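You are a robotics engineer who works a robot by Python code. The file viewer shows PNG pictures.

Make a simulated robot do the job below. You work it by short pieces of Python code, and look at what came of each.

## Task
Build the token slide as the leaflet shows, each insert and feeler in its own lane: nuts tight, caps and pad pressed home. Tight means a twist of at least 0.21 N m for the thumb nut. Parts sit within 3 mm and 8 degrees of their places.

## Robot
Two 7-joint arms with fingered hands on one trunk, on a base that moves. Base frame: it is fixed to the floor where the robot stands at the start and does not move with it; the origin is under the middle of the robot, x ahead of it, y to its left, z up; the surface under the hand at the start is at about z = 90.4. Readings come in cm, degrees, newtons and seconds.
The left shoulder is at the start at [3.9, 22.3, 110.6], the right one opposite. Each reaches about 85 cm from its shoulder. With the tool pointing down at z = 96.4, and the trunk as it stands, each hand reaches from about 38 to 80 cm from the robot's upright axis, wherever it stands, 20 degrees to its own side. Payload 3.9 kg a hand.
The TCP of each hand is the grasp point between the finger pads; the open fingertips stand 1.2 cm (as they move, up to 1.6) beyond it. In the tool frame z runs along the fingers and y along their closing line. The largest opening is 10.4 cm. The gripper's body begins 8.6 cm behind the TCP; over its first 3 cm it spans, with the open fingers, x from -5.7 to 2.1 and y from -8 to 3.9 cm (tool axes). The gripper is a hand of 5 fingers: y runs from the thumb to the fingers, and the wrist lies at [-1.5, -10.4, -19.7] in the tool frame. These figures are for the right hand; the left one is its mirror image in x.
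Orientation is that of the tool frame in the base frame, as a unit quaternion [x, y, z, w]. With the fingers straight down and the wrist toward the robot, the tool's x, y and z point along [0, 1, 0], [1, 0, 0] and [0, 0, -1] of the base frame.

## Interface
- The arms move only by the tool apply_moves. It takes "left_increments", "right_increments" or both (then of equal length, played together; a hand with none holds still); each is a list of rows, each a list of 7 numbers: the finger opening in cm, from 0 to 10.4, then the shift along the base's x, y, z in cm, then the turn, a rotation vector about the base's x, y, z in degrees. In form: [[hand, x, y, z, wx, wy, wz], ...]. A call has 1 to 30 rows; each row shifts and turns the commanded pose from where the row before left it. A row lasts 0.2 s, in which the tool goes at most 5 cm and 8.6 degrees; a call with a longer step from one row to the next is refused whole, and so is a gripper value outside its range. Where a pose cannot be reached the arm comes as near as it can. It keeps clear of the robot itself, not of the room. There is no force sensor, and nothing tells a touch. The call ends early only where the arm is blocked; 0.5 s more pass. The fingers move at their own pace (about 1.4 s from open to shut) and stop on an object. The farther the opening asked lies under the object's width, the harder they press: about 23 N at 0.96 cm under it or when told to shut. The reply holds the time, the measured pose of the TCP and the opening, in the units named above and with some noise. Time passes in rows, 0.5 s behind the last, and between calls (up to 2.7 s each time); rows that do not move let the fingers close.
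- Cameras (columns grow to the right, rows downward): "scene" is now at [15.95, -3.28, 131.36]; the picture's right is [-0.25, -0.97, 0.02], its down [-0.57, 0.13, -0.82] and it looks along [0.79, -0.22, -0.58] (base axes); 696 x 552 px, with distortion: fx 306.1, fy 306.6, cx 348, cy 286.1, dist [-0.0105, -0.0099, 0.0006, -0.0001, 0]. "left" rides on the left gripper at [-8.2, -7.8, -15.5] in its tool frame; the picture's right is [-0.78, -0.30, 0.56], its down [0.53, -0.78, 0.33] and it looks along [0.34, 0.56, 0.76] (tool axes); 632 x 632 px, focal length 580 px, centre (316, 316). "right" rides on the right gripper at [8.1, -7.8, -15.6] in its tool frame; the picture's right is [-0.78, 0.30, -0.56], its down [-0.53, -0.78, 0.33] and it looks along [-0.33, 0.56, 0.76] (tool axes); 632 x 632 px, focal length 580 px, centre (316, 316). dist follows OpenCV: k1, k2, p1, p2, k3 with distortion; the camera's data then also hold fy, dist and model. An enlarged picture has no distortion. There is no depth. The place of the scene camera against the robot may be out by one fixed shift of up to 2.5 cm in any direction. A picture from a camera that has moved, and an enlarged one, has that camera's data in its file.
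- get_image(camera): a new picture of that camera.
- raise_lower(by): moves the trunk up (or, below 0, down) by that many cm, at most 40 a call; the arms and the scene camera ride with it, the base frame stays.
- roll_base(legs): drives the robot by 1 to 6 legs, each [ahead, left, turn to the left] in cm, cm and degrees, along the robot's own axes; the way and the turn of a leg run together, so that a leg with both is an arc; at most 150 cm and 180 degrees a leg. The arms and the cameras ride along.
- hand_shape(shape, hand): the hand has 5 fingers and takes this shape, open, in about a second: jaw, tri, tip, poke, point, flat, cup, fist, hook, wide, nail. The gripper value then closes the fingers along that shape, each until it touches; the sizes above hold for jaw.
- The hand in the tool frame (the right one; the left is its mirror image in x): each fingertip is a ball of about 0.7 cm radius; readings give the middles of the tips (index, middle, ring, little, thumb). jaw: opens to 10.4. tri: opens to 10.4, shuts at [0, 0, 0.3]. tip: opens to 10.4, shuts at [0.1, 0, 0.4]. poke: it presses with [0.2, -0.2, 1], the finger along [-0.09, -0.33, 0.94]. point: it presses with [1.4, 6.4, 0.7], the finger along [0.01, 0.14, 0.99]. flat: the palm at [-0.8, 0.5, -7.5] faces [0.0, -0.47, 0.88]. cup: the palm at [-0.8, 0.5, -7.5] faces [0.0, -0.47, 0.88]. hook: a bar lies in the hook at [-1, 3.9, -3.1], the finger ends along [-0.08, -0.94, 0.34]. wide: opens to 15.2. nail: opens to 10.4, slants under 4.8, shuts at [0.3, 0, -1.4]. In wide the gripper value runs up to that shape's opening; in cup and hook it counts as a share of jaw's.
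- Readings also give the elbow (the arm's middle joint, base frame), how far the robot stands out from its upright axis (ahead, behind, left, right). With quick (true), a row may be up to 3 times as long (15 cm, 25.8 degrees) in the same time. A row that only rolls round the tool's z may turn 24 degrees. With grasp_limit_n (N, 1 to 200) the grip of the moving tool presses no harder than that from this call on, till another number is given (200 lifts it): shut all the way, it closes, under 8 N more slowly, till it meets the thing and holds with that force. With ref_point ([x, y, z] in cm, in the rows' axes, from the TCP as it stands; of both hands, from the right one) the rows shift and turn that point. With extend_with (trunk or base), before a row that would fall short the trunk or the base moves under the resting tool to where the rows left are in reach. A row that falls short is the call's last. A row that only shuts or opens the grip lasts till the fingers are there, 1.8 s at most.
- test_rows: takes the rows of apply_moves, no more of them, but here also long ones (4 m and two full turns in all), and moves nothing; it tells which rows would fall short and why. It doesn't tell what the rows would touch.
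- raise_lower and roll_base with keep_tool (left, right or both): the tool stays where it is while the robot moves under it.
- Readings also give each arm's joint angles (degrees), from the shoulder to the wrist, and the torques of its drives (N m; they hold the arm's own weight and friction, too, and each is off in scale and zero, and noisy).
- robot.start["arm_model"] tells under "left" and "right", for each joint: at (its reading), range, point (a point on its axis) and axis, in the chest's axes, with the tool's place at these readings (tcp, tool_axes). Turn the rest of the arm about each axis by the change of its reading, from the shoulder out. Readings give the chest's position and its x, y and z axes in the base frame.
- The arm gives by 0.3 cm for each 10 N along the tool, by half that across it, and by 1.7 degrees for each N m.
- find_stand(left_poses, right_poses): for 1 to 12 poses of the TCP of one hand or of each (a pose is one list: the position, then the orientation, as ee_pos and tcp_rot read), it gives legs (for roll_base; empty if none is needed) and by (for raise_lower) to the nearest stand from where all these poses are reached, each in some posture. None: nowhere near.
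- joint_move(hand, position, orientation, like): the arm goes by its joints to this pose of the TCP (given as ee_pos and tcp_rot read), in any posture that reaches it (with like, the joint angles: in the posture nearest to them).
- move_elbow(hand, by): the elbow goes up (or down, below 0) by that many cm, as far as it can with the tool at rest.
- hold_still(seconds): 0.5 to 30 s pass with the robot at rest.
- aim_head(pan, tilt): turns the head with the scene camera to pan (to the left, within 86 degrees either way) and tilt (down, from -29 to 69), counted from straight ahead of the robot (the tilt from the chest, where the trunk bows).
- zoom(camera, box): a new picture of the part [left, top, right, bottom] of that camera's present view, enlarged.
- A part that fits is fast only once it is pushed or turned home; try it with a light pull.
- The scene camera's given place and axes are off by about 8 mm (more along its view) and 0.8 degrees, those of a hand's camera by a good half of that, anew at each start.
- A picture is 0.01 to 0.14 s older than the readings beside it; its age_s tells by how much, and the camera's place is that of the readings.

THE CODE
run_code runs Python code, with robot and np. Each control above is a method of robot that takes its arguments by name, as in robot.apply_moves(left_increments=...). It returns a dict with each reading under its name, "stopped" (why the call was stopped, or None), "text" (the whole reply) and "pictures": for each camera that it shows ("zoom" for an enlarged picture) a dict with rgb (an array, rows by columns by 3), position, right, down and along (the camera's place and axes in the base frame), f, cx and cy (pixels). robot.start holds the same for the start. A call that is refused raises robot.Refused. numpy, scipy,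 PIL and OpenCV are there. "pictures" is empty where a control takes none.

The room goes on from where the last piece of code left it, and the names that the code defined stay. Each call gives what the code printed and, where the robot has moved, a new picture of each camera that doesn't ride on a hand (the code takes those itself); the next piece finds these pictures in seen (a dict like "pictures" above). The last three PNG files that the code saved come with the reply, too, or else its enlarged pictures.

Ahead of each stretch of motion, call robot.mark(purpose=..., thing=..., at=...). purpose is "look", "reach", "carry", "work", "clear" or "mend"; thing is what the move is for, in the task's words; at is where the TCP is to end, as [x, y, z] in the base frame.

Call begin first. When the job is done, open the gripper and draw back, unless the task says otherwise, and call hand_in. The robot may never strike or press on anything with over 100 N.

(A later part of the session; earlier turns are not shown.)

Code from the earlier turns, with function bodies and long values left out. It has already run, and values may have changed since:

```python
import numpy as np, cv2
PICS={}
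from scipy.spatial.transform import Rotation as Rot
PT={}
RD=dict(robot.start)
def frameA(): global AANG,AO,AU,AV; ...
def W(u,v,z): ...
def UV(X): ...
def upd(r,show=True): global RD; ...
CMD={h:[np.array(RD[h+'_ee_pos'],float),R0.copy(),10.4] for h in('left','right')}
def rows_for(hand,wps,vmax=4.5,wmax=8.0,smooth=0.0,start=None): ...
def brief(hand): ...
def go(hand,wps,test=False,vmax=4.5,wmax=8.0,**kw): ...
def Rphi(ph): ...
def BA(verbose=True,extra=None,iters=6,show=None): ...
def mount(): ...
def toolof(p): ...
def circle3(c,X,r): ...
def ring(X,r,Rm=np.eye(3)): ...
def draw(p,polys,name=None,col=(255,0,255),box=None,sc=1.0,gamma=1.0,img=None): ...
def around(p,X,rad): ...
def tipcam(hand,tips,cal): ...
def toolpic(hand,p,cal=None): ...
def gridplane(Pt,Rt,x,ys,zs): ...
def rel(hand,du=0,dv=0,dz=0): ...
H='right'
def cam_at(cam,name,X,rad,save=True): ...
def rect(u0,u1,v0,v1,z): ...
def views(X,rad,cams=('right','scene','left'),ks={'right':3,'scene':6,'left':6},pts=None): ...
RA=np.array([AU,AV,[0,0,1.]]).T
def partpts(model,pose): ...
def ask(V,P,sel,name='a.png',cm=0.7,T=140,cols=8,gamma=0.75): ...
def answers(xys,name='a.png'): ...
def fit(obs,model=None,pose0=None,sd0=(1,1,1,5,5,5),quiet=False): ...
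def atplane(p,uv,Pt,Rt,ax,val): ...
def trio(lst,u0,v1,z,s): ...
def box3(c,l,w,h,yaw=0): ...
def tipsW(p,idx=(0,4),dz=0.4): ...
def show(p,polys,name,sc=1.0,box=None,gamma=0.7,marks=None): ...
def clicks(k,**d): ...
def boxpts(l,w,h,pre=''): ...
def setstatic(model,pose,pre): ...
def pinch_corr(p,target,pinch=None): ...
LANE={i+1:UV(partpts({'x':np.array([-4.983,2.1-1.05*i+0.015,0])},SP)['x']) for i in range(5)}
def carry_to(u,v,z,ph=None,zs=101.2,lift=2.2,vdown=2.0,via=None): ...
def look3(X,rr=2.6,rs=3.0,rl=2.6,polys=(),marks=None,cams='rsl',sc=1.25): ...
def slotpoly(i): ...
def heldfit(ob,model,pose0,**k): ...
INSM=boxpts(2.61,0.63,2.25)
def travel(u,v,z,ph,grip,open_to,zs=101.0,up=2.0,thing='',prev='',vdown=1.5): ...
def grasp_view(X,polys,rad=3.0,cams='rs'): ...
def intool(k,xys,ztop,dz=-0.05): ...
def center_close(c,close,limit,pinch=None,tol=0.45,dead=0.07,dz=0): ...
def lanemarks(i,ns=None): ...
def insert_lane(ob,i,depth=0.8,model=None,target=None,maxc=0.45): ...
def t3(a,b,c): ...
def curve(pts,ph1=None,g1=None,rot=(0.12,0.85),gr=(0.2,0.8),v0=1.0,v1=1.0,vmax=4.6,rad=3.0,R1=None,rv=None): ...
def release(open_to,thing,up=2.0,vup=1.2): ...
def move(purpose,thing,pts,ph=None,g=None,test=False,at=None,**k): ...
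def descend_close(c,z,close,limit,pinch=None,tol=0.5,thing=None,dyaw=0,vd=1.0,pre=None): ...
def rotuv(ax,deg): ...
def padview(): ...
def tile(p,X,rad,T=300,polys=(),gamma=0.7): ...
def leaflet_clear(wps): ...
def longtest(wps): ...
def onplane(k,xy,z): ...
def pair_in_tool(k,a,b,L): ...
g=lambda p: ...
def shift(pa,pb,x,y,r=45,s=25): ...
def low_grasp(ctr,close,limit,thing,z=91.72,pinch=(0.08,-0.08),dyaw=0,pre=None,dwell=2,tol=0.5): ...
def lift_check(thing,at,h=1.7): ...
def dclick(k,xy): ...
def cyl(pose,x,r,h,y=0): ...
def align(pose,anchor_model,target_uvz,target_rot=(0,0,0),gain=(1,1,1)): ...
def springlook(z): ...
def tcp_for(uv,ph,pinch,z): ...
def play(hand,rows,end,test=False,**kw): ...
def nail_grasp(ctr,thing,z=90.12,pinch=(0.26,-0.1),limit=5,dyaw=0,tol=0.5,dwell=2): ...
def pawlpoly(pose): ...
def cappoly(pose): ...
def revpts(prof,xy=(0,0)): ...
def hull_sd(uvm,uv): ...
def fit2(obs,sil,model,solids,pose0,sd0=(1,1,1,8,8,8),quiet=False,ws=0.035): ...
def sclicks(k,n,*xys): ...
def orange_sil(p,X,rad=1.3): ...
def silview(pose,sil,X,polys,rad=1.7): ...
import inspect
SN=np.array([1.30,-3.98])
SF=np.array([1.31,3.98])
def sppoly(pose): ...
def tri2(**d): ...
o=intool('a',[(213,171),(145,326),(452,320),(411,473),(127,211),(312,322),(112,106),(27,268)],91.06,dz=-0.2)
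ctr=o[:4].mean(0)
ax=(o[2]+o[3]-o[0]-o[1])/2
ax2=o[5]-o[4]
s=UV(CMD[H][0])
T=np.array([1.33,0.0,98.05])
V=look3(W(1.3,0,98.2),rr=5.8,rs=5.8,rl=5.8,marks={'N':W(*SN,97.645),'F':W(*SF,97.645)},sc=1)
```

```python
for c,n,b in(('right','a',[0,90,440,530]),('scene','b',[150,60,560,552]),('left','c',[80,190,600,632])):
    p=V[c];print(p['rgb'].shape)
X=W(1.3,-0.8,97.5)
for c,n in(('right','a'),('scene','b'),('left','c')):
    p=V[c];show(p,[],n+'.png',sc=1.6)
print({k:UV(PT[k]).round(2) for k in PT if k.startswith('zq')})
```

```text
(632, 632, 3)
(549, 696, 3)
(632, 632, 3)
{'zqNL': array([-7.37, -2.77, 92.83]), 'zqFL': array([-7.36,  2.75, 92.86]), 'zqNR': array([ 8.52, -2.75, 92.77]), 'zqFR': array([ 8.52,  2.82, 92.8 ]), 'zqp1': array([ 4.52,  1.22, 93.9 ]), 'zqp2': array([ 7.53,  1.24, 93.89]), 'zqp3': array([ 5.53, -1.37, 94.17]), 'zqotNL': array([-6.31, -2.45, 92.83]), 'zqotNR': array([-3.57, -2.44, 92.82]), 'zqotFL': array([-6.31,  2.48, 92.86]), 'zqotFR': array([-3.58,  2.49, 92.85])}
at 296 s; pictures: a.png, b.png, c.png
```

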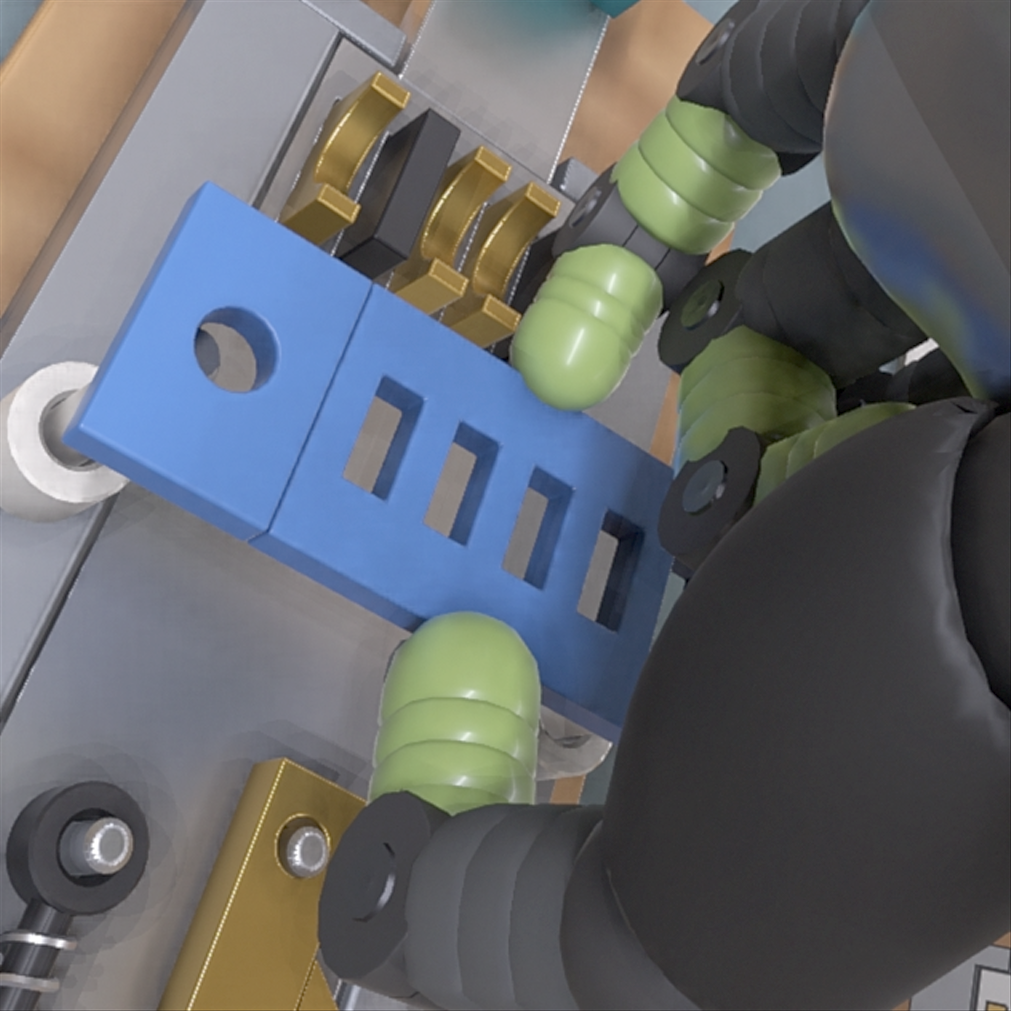

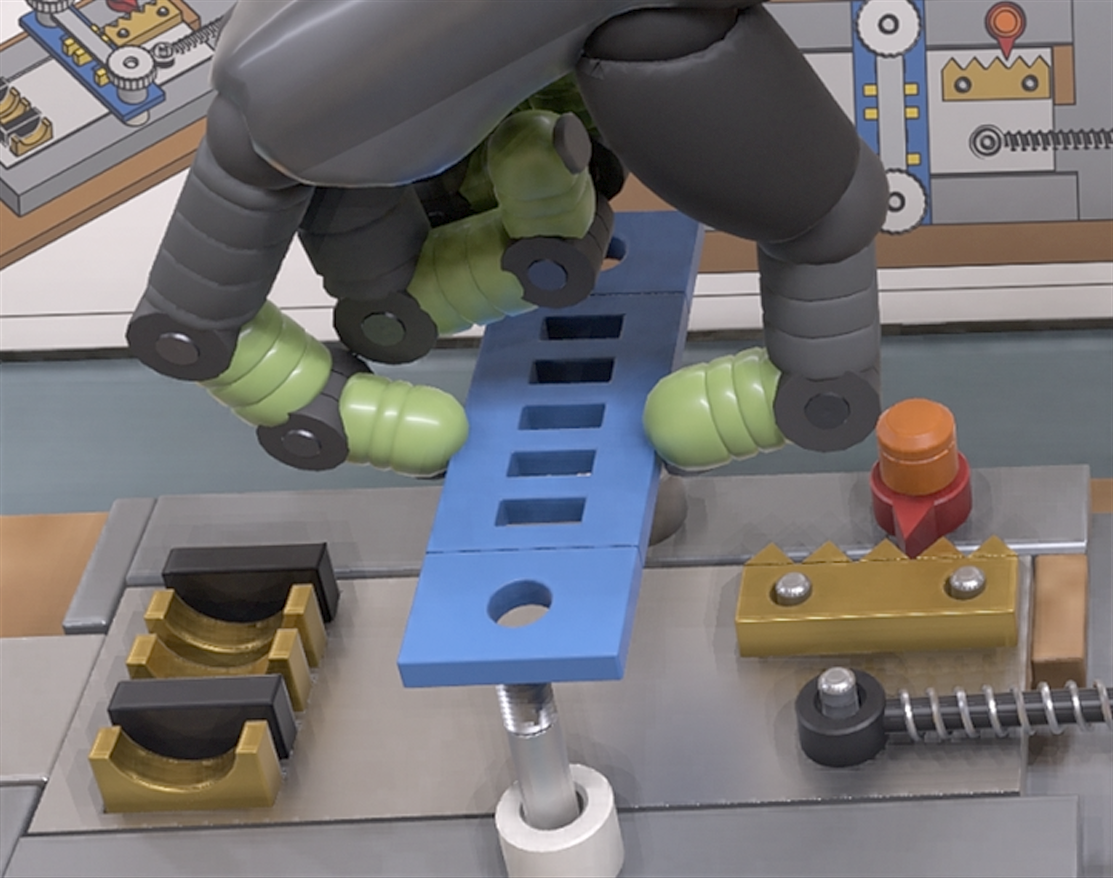

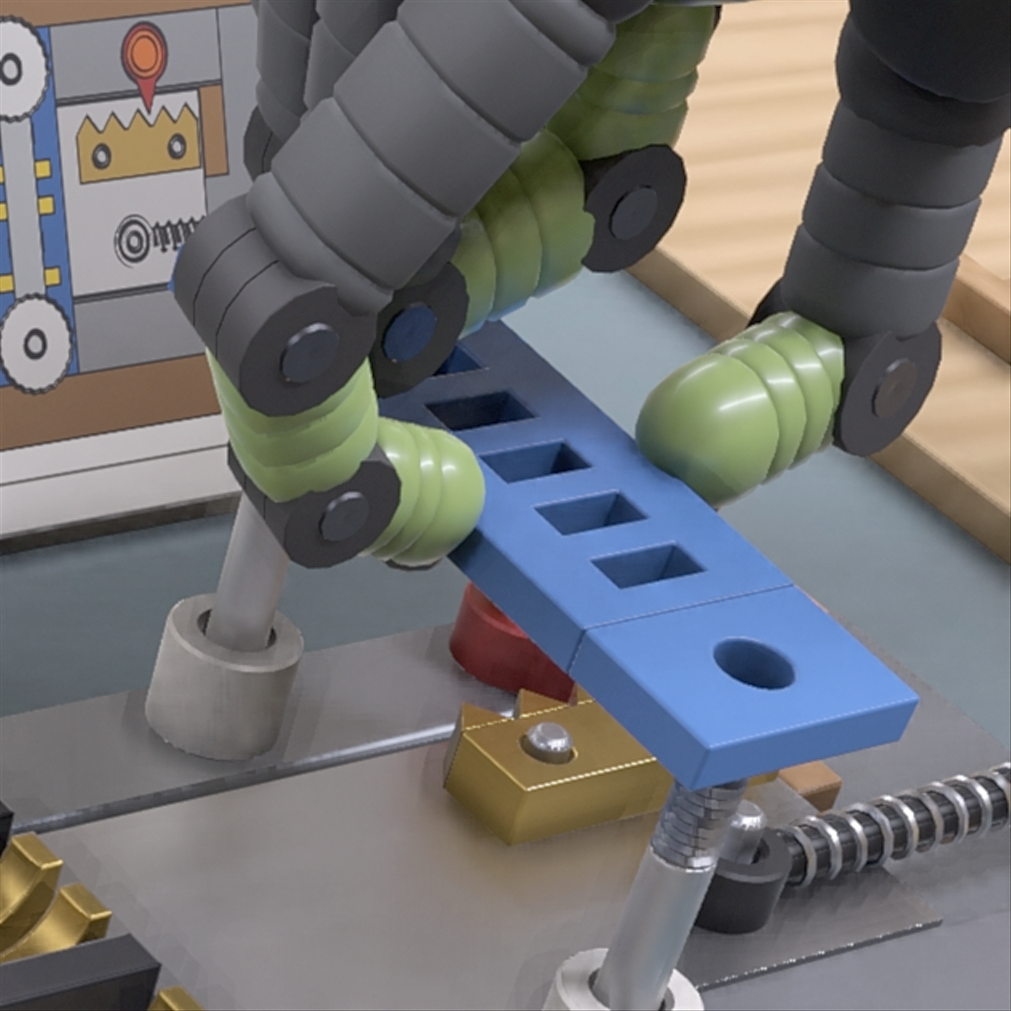

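```python
BRM={'nl':(-1.57,-5.05,0),'nr':(1.57,-5.05,0),'fl':(-1.57,5.05,0),'fr':(1.57,5.05,0),'snl':(-1.57,-2.91,0),'snr':(1.57,-2.91,0),'sfl':(-1.57,2.91,0),'sfr':(1.57,2.91,0),'hN':(0,-3.99,0),'hF':(0,3.99,0),'bN':(0,-3.99,-0.55),'bF':(0,3.99,-0.55)}
for i in range(5): BRM['s%d'%(i+1)]=(0,2.1-1.05*i,0)
PT['capA']=W(6.495,3.985,94.92)
ob=clicks('a',nl=(208,181),nr=(77,429),snl=(372,283),snr=(268,532),hN=(237,349),s5=(384,438),s3=(538,528),s2=(612,571),zqp3=(112,844),zqp1=(311,851))
ob+=clicks('b',nl=(399,662),nr=(618,655),snl=(427,552),snr=(639,546),hN=(520,602),sfr=(686,292),s5=(541,511),s1=(583,327),thrN=(529,722),zqp1=(792,583),zqp2=(967,576),zqp3=(836,676),capA=(917,419))
ob+=clicks('c',nl=(708,750),nr=(918,697),snl=(584,631),snr=(794,586),hN=(754,663),s5=(649,565),s2=(480,410),thrN=(684,856),zqp1=(550,734))
sil=sclicks('c','studF',(243,495),(212,615),(289,565),(268,640))+sclicks('c','studN',(648,855),(595,990),(715,872),(663,1005))+sclicks('b','studN',(506,730),(522,800),(560,725),(577,800))
pose,Q=fit2(ob,sil,BRM,{},[1.3,0,98.9,0,0,0]);print({k:Q[k].round(2) for k in('bN','bF')})
def brpoly(pose):
    P=partpts(BRM,pose);Rm=RA@Rot.from_euler('xyz',pose[3:],degrees=True).as_matrix()
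    return [np.array([P[k] for k in('nl','nr','fr','fl','nl')]),ring(P['hN'],0.48,Rm),ring(P['hF'],0.48,Rm)]
silview(pose,sil,W(1.3,0,97.5),brpoly(pose)+[ring(W(*S_,z),0.39) for S_ in(SN,SF) for z in(96.3,97.6)],rad=5.5)
```

```text
pose [ 1.482  0.195 98.734  3.055  0.271 -0.061] sd [0.013 0.014 0.02  0.202 0.363 0.156]
res r.nl:0.02 r.nr:0.04 r.snl:0.01 r.snr:0.02 r.hN:0.01 r.s5:0.01 r.s3:0.01 r.s2:0.00 r.zqp3:0.04 r.zqp1:0.01 s.nl:0.01 s.nr:0.02 s.snl:0.02 s.snr:0.01 s.hN:0.02 s.sfr:0.02 s.s5:0.01 s.s1:0.02 s.thrN:0.08 s.zqp1:0.04 s.zqp2:0.04 s.zqp3:0.05 s.capA:0.14 l.nl:0.02 l.nr:0.02 l.snl:0.02 l.snr:0.02 l.hN:0.02 l.s5:0.02 l.s2:0.01 l.thrN:0.05 l.zqp1:0.03 | sil l.studF(4):-0.001/0.003 l.studN(4):0.001/0.013 s.studN(4):0.005/0.013
{'bN': array([ 1.47, -3.76, 97.97]), 'bF': array([ 1.48,  4.21, 98.4 ])}
at 296 s; pictures: d.png
```

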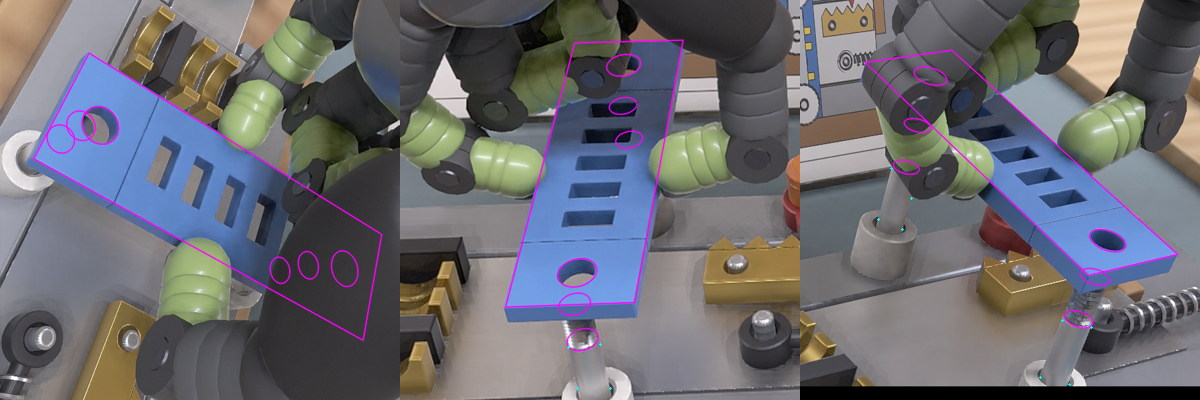

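```python
d=np.array([1.305,0])-(Q['bN']+Q['bF'])[:2]/2;print(d)
t0=RD['right_joint torques']
go(H,[(rel(H,d[0],d[1],-0.1),None,None,0.2),(rel(H,d[0],d[1],-1.3),None,None,0.2)])
print(np.array(RD['right_joint torques'])-t0,RD['right_fingertips'][0],RD['right_fingertips'][4],UV(CMD[H][0]))
V=look3(W(1.3,0,97.2),rr=5.8,rs=5.8,rl=5.8)
```

```text
[-0.174 -0.224]
t 297.7 uvz [ 1.285 -0.19  96.34 ] err [ 0.009 -0.133 -0.41 ] rot err [ 0.11 -0.01  0.04] grip 2.62 q [105.1, 26.2, -95.1, 82.7, 115.0, -56.4, -27.8] chest [3.54, 18.68, 111.36]
[-1.14 -1.27 -0.37  0.73 -0.02  0.09  0.03] [0.19, 2.0, -1.47] [0.15, -2.23, -1.47] [ 1.156 -0.224 96.75 ]
at 298 s; pictures: scene, a.png, b.png, c.png
```

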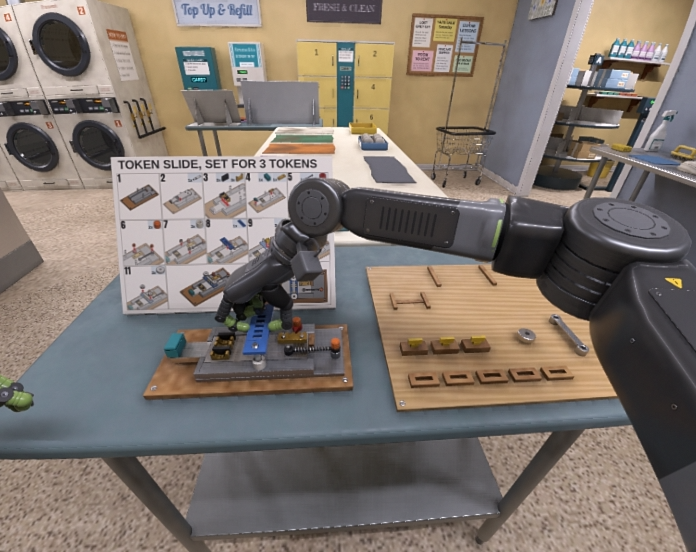

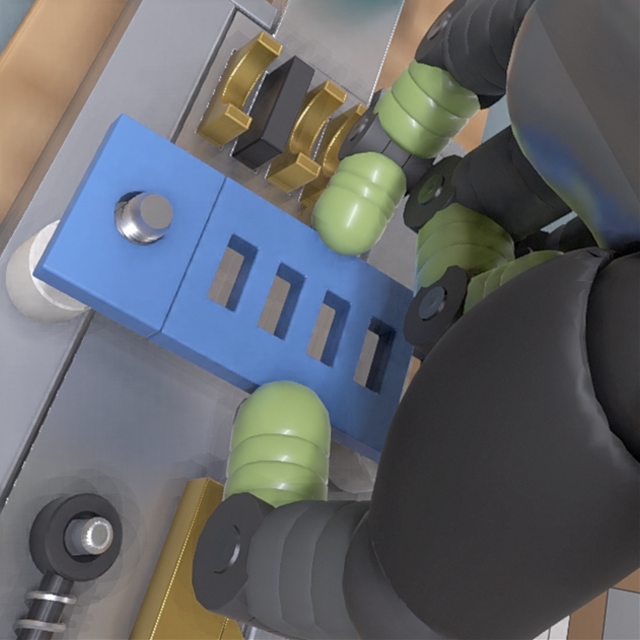

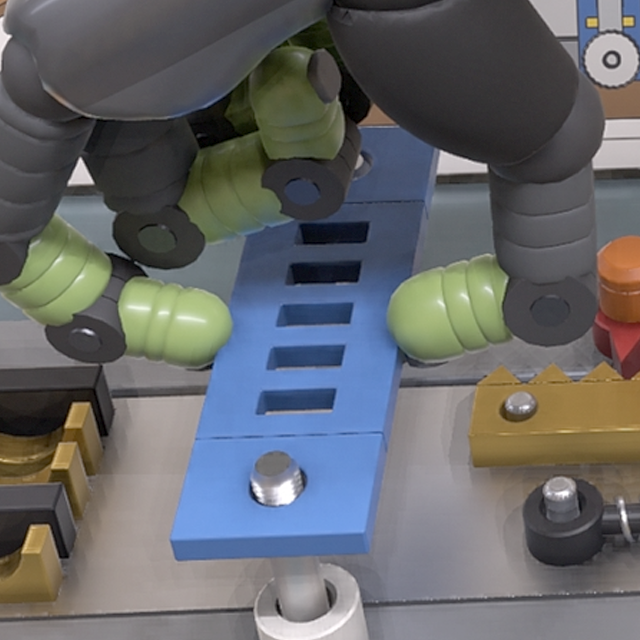

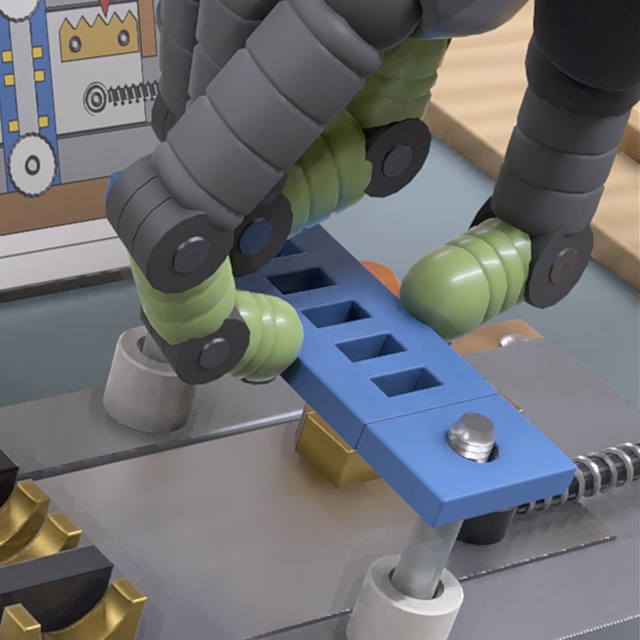

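```python
P=CMD[H][0].copy();t0=RD['right_joint torques']
go(H,[(np.r_[P[:2],95.2],None,None,0.45),(np.r_[P[:2],94.42],None,None,0.25)])
print(np.array(RD['right_joint torques'])-t0,RD['right_fingertips'],UV(CMD[H][0]))
V=look3(W(1.3,0,95.2),rr=5.8,rs=5.8,rl=5.8)
```

```text
t 299.7 uvz [ 1.24  -0.219 94.18 ] err [-0.011 -0.083 -0.24 ] rot err [0.13 0.1  0.04] grip 2.67 q [104.0, 26.2, -97.3, 83.2, 114.8, -53.6, -28.6] chest [3.56, 18.68, 111.38]
[ 0.13  0.22  0.04 -0.04 -0.11 -0.09  0.03] [[0.19, 2.0, -1.47], [-0.93, -0.1, -5.86], [-2.48, -0.4, -6.59], [-3.75, -0.64, -6.98], [0.15, -2.23, -1.47]] [ 1.156 -0.224 94.42 ]
at 300 s; pictures: scene, a.png, b.png, c.png
```

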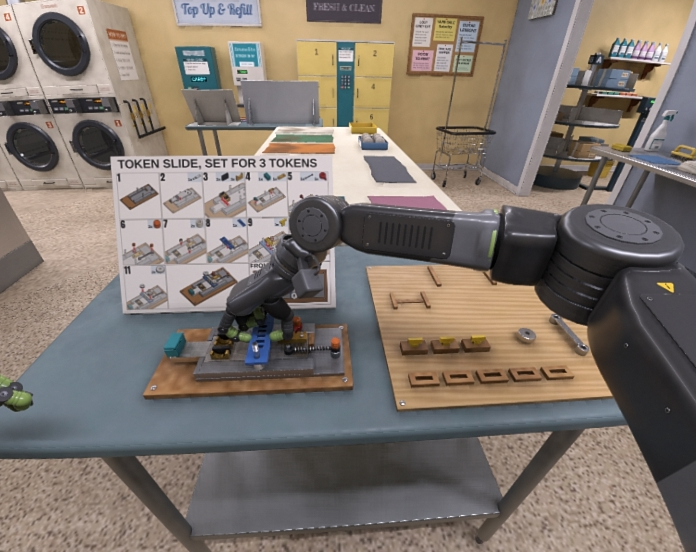

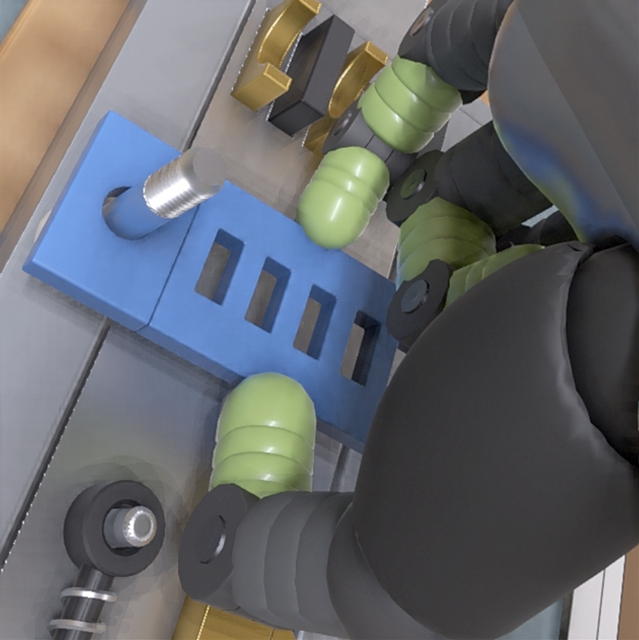

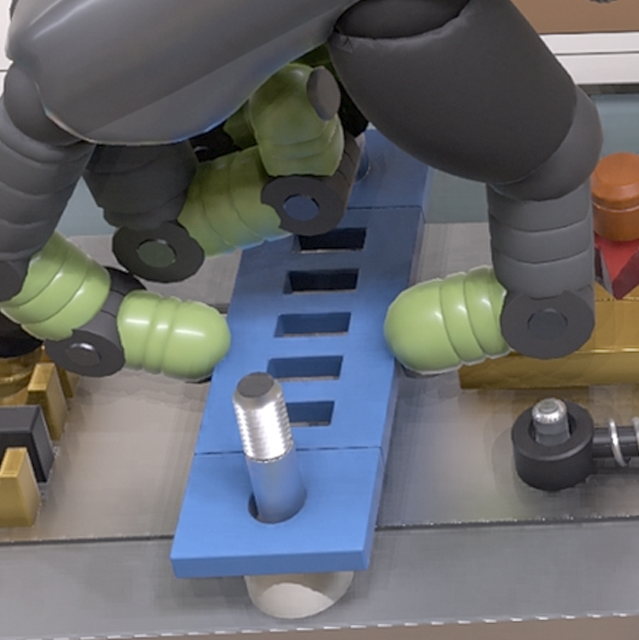

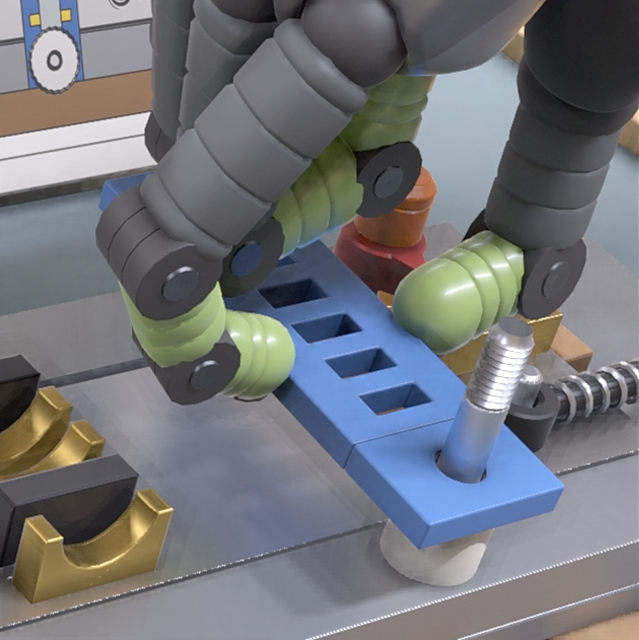

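```python
robot.mark(purpose='clear',thing='blue bridge',at=[float(x) for x in rel(H,0,0,3.6)])
go(H,[(None,None,4.0),(rel(H,0,0,1.0),None,None,1.0),(rel(H,0,0,3.6),None,None,1.5)])
s=UV(CMD[H][0]);FE=[(26.42,-0.03),(31.89,-0.03),(37.38,-0.03)]
T=np.array([FE[0][0]+0.05,FE[0][1]+0.0,97.5])
move('reach','yellow feeler',[(s[0]+0.6,s[1],99.6),(T[0]-4,T[1],99.0),tuple(T)],90,None,at=(T[0],T[1],93.5),v1=1.2)
upd(robot.hand_shape(shape='tip',hand='right'),False);CMD[H][2]=10.4
go(H,[(W(T[0],T[1],96.6),None,3.5,0.3),(W(T[0],T[1],95.3),None,None,0.7)])
X=W(*FE[0],92.8)
V=grasp_view(X,[box3(W(*FE[0],93.22),2.37,0.48,0.88)] if 0 else [],rad=3.4)
look3(W(1.3,0,94.8),rl=6,cams='l');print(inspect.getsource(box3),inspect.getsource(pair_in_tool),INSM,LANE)
```

```text
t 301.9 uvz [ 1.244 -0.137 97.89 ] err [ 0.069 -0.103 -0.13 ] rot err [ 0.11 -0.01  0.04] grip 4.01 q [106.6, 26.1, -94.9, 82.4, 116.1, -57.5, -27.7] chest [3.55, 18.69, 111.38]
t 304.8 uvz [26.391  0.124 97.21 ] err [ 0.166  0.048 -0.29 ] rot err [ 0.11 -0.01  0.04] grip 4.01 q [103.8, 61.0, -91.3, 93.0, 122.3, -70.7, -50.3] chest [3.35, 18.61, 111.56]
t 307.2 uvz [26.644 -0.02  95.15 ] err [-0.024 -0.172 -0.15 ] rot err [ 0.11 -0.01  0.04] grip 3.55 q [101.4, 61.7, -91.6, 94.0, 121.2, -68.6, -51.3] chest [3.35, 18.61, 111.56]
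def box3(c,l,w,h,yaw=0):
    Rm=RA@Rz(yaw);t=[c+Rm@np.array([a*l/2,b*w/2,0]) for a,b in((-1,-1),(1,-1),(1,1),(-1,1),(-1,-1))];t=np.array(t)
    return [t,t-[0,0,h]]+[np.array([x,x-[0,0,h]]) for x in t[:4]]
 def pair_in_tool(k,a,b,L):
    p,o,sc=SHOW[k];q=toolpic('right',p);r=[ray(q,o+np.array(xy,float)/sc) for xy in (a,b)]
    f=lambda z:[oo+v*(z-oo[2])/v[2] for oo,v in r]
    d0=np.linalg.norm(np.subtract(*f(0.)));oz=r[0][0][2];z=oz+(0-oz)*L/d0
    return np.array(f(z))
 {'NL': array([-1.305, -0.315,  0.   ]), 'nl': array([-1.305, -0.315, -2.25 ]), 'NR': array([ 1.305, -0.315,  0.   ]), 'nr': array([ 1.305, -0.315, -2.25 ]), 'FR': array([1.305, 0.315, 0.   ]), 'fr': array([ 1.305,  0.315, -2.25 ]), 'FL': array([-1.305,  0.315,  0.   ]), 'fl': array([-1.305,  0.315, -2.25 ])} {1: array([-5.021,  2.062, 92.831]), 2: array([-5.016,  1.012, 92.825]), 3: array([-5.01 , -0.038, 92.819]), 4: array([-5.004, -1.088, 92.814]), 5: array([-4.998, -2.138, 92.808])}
at 307 s; pictures: scene, a.png, b.png, c.png
```

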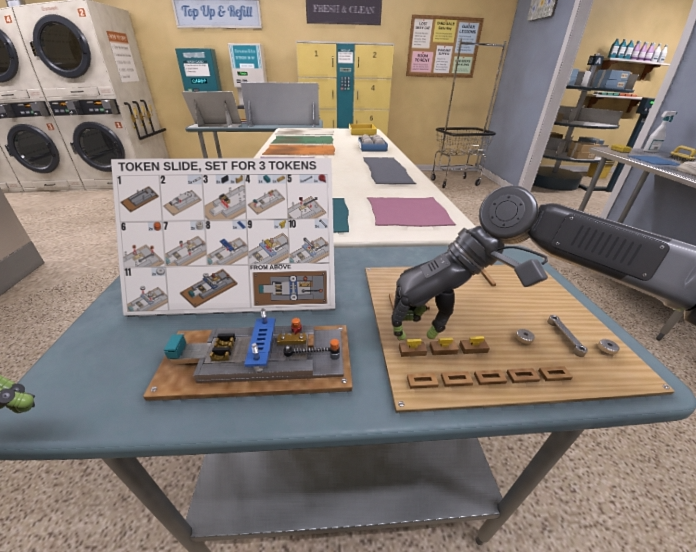

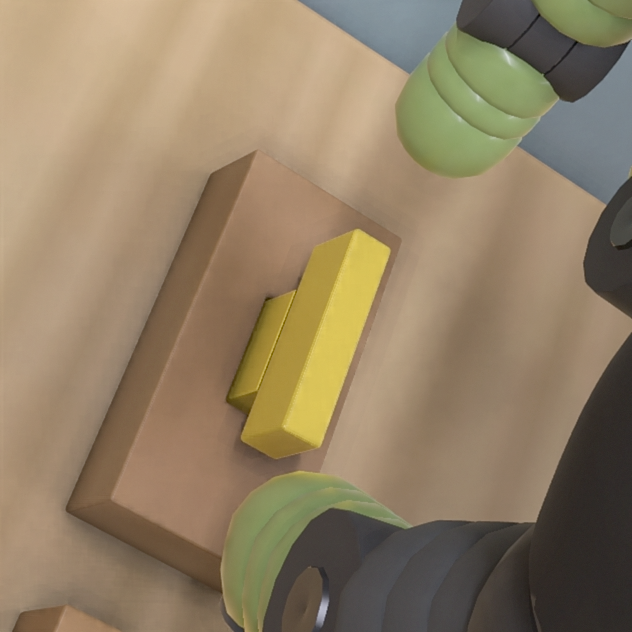

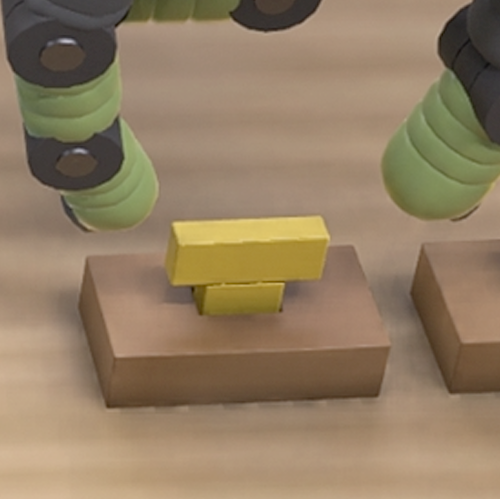

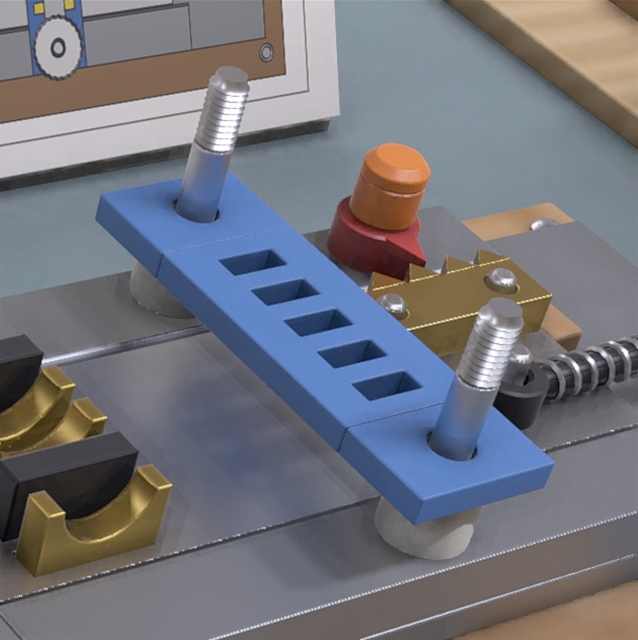

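```python
cs=[(358,229),(391,249),(321,447),(283,427)]
o=intool('a',cs,93.22,dz=-0.05);o2=intool('a',cs,93.22,dz=-0.2)
print(pair_in_tool('a',(374.5,239),(302,437),2.37),RD['right_fingertips'])
# bridge in place
VB=look3(W(1.3,0,94.8),rl=6,rs=6,cams='sl')
for c,n in(('scene','b'),('left','c')): show(VB[c],[],n+'.png',sc=1.6)
```

```text
in tool [[0.2, 1.17, 2.03], [-0.26, 1.17, 2.03], [-0.28, -1.2, 2.03], [0.21, -1.21, 2.03]] mean [-0.03 -0.02  2.03]
in tool [[0.27, 1.09, 1.88], [-0.19, 1.09, 1.88], [-0.2, -1.25, 1.88], [0.28, -1.27, 1.88]] mean [ 0.04 -0.08  1.88]
[[-0.028  1.164  2.021]
 [-0.027 -1.206  2.021]] [[-0.01, 2.33, 0.38], [-0.9, -0.4, -4.71], [-2.48, -0.64, -5.6], [-3.57, -0.85, -6.18], [0.02, -2.51, 0.31]]
at 307 s; pictures: b.png, c.png
```

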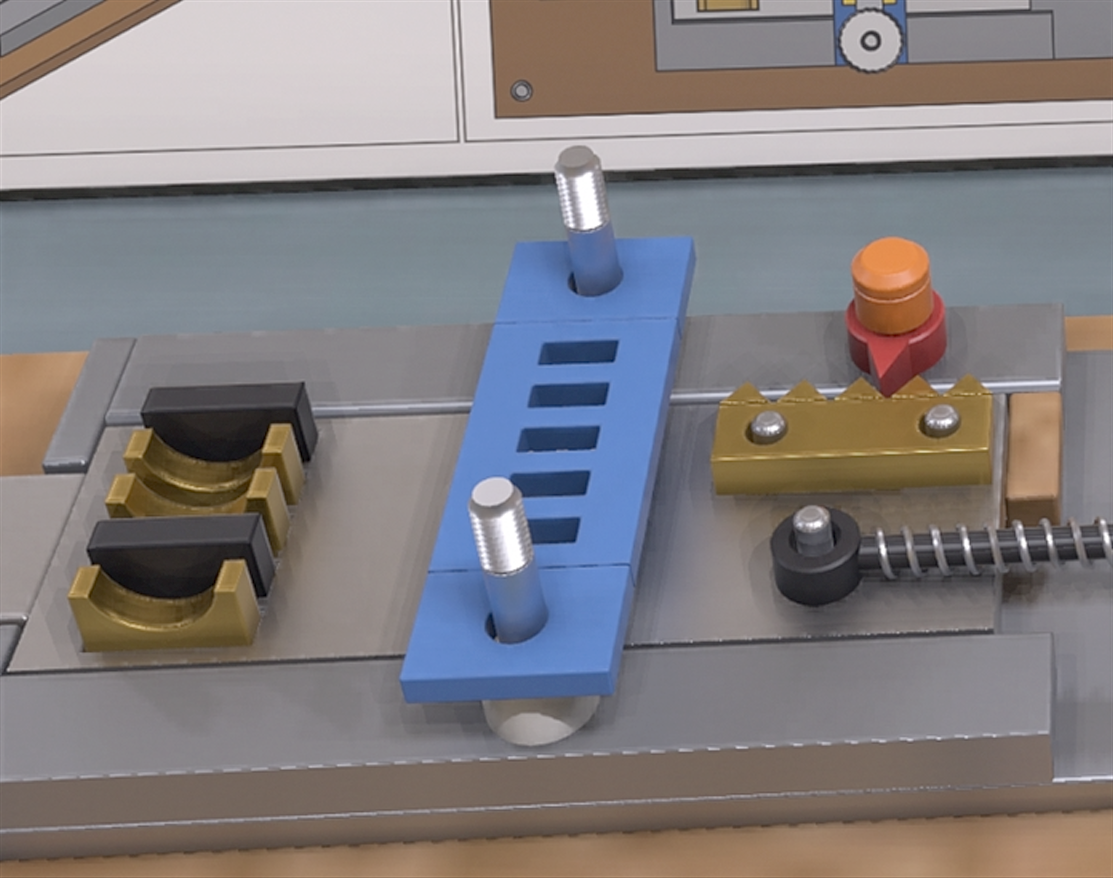

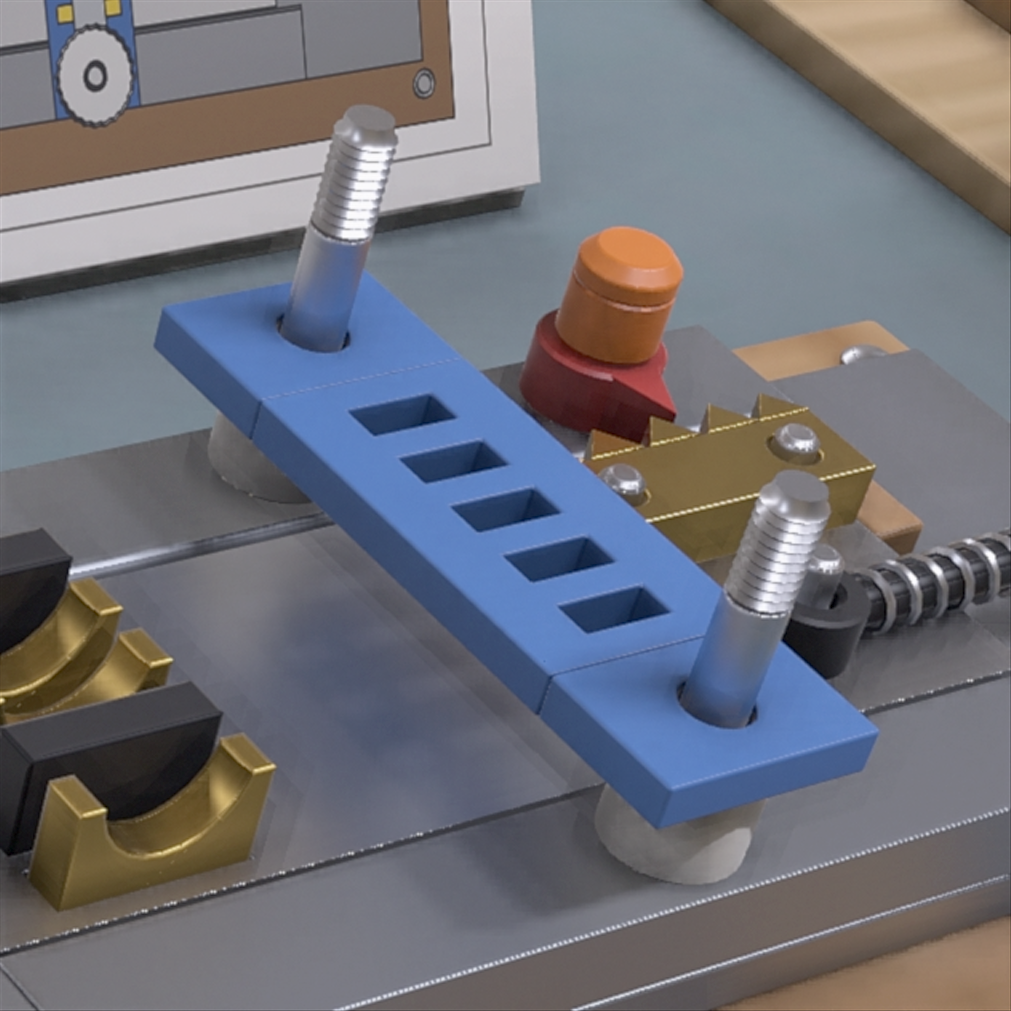

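```python
ob=clicks('b',nl=(402,682),nr=(611,672),fl=(516,241),fr=(692,237),snl=(429,571),snr=(630,565),sfl=(495,323),sfr=(679,317),s1=(578,351.5),s3=(558,438.5),topN=(495,492),topF=(576,157),thrN=(508,562),thrF=(589,222),zqp1=(768,422),zqp2=(941,415),zqp3=(812,516))
ob+=clicks('c',nl=(668,790),nr=(878,731),fl=(163,305),snl=(552,677),sfl=(262,401),sfr=(459,360),s1=(402,414),s3=(506,509),s5=(613.5,609),topN=(798,488),topF=(369,117),thrN=(757,599),thrF=(341,229),zqp1=(623,475),zqp2=(798,433))
BP,BQ=fit2(ob,[],BRM,{},[1.3,0,94.77,0,0,0],sd0=(1,1,0.3,0.3,0.5,3));print({k:BQ[k].round(2) for k in('s2','s3','s5')})
for k,X in partpts(BRM,BP).items(): PT['B'+k]=X
for i in range(1,6):
    for n,(a,b) in dict(nl=(-1,-1),nr=(1,-1),fl=(-1,1),fr=(1,1)).items(): PT['B%d%s'%(i,n)]=PT['Bs%d'%i]+AU*0.67*a+AV*0.29*b
print([onplane('c',xy,BP[2]).round(2) for xy in((557,607),(640,585),(670,611),(587,634))])
descend_close((-0.01,-0.03),93.62,0.0,7,pinch=(0.08,-0.07),thing='yellow feeler',vd=0.6)
go(H,[(None,None,None)]) if 0 else None
V=grasp_view(W(*FE[0],93.0),[],rad=3.0)
```

```text
pose [ 1.271 -0.027 94.882  0.149  0.25  -0.094] sd [0.014 0.017 0.016 0.132 0.279 0.134]
res s.nl:0.05 s.nr:0.02 s.fl:0.03 s.fr:0.01 s.snl:0.04 s.snr:0.02 s.sfl:0.01 s.sfr:0.04 s.s1:0.02 s.s3:0.03 s.topN:0.05 s.topF:0.04 s.thrN:0.09 s.thrF:0.08 s.zqp1:0.02 s.zqp2:0.05 s.zqp3:0.03 l.nl:0.02 l.nr:0.01 l.fl:0.02 l.snl:0.00 l.sfl:0.03 l.sfr:0.05 l.s1:0.01 l.s3:0.02 l.s5:0.01 l.topN:0.02 l.topF:0.05 l.thrN:0.04 l.thrF:0.04 l.zqp1:0.02 l.zqp2:0.03 | sil 
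{'s2': array([ 1.27,  1.02, 94.88]), 's3': array([ 1.27, -0.03, 94.88]), 's5': array([ 1.27, -2.13, 94.88])}
[array([ 0.63, -1.85, 94.88]), array([ 1.91, -1.83, 94.88]), array([ 1.93, -2.38, 94.88]), array([ 0.64, -2.41, 94.88])]
centre by uv [-0.04  0.09 -0.  ]
t 309.7 uvz [26.468  0.149 93.5  ] err [ 0.08  -0.054 -0.12 ] rot err [ 0.23 -0.02  0.04] grip 2.08 q [101.4, 61.6, -94.5, 93.9, 121.7, -66.1, -52.9] chest [3.47, 18.72, 111.49]
[-0.04, 1.6, 0.34] [-0.02, -1.86, 0.36]
at 310 s; pictures: scene, a.png, b.png
```

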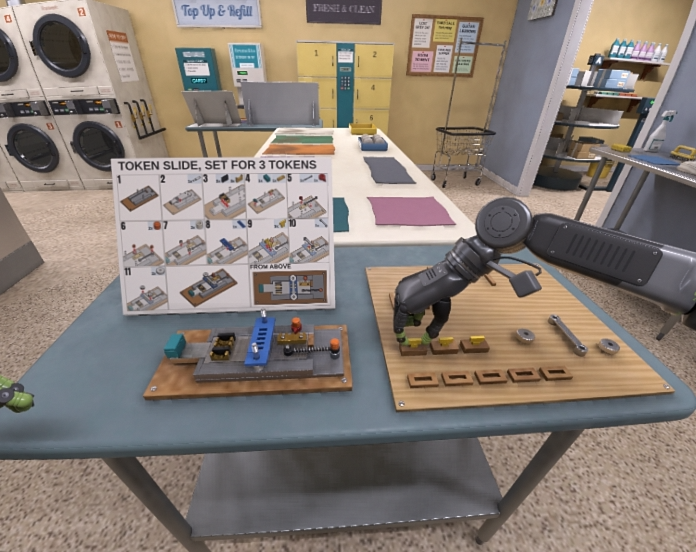

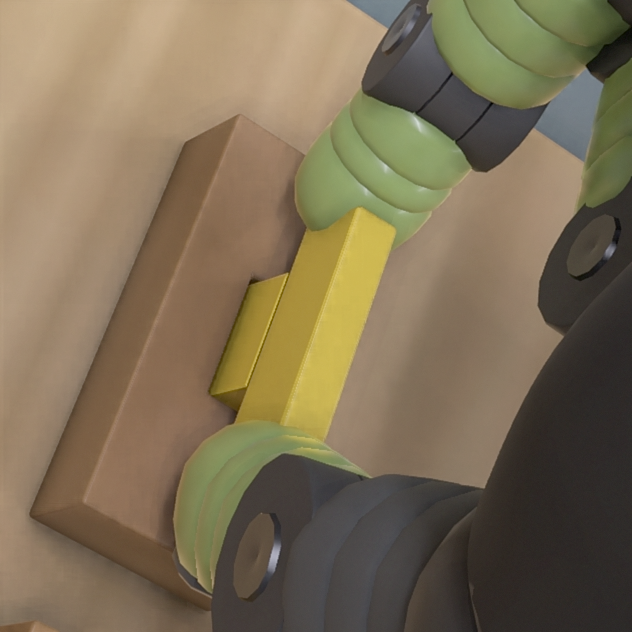

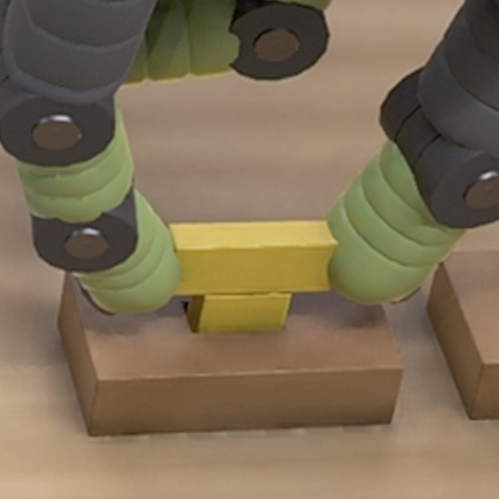

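```python
robot.mark(purpose='carry',thing='yellow feeler',at=[float(x) for x in W(1.3,1.05,96.3)])
go(H,[(rel(H,0,0,0.4),None,None,0.4),(rel(H,0,0,2.2),None,None,0.6)]);print(RD['right_fingertips'][0],RD['right_fingertips'][4])
V=grasp_view(CMD[H][0]-[0,0,1.6],[],rad=2.6)
```

```text
t 311.0 uvz [26.472  0.129 95.65 ] err [ 0.06  -0.054 -0.17 ] rot err [ 0.11 -0.01  0.04] grip 2.08 q [103.2, 61.3, -93.0, 93.6, 122.1, -68.7, -51.3] chest [3.48, 18.72, 111.49]
[-0.04, 1.6, 0.34] [-0.01, -1.94, 0.29]
at 311 s; pictures: scene, a.png, b.png
```

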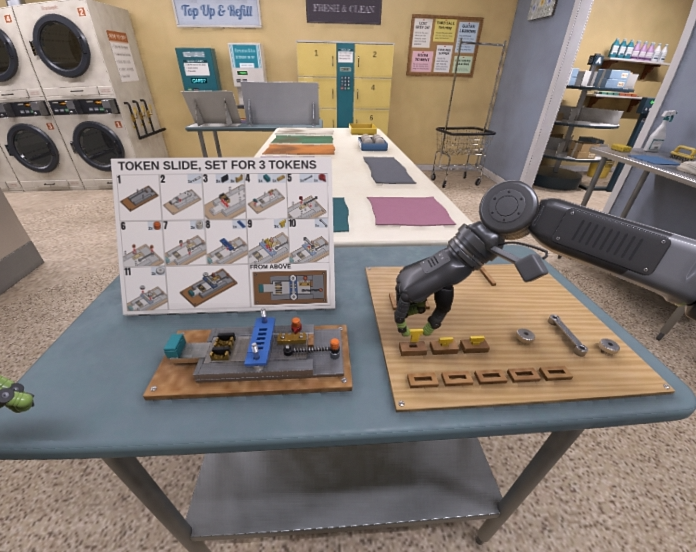

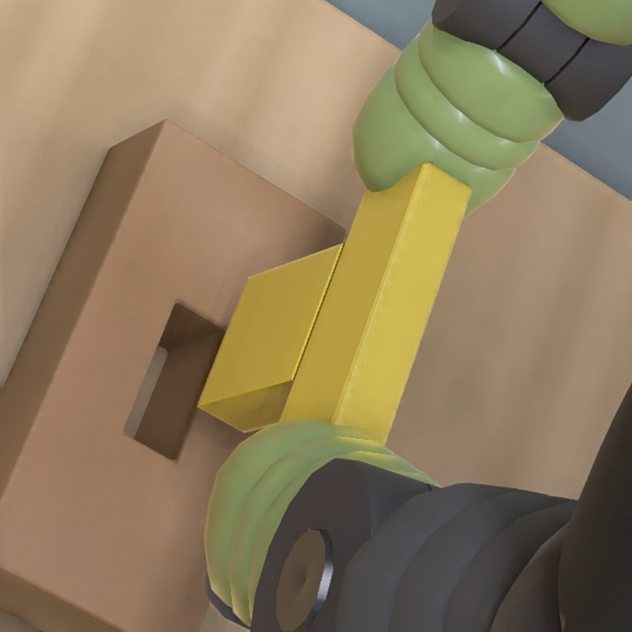

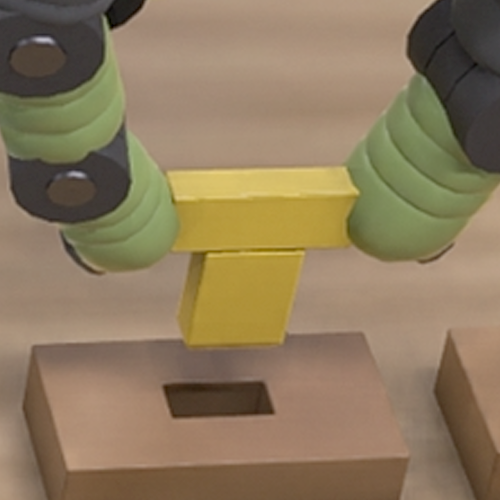

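```python
pts={}
for n,a,b in(('nl',(248,277),(187,346)),('nr',(198,405),(283,344)),('tl',(343,243),(205,253)),('tr',(293,379),(304,251)),('NL',(424,163),(176,198)),('FL',(471,187),(168,172))):
    X,r=tri2(a=a,b=b);pts[n]=UV(X);print(n,pts[n].round(2),r)
print(np.linalg.norm(pts['nl']-pts['nr']),np.linalg.norm(pts['tl']-pts['tr']),UV(CMD[H][0]))
# slot size from the right camera's picture of the bridge on the board
k=[n for n in PICS if n.startswith('r1')];print(k[-12:])
```

```text
nl [25.79 -0.06 92.75] [0.04, 0.04]
nr [27.03 -0.04 92.71] [0.04, 0.04]
tl [25.8  -0.04 94.34] [0.03, 0.03]
tr [27.06 -0.03 94.3 ] [0.04, 0.04]
NL [25.3  -0.07 95.32] [0.03, 0.03]
FL [25.29  0.36 95.36] [0.05, 0.05]
1.238464612360899 1.2516270157576632 [26.43  0.06 95.82]
['r179', 'r180', 'r181', 'r182', 'r183', 'r185', 'r186', 'r187', 'r188', 'r189', 'r192', 'r193']
at 311 s; pictures: none, as the robot has not moved
```

```python
pA=cam_at('right','rF1',W(26.42,0.1,93.6),1.2);show(pA,[],'a.png',sc=1.3)
pB=cam_at('scene','sF1',W(26.42,0.1,93.6),1.2);b=around(pB,W(26.42,0.1,93.3),2.2);show(pB,[],'b.png',box=b,sc=800/(b[2]-b[0]))
pC=cam_at('left','lF1',W(1.27,0,94.88),1.6);show(pC,[],'c.png',sc=1.3)
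```

```text
at 311 s; pictures: a.png, b.png, c.png
```

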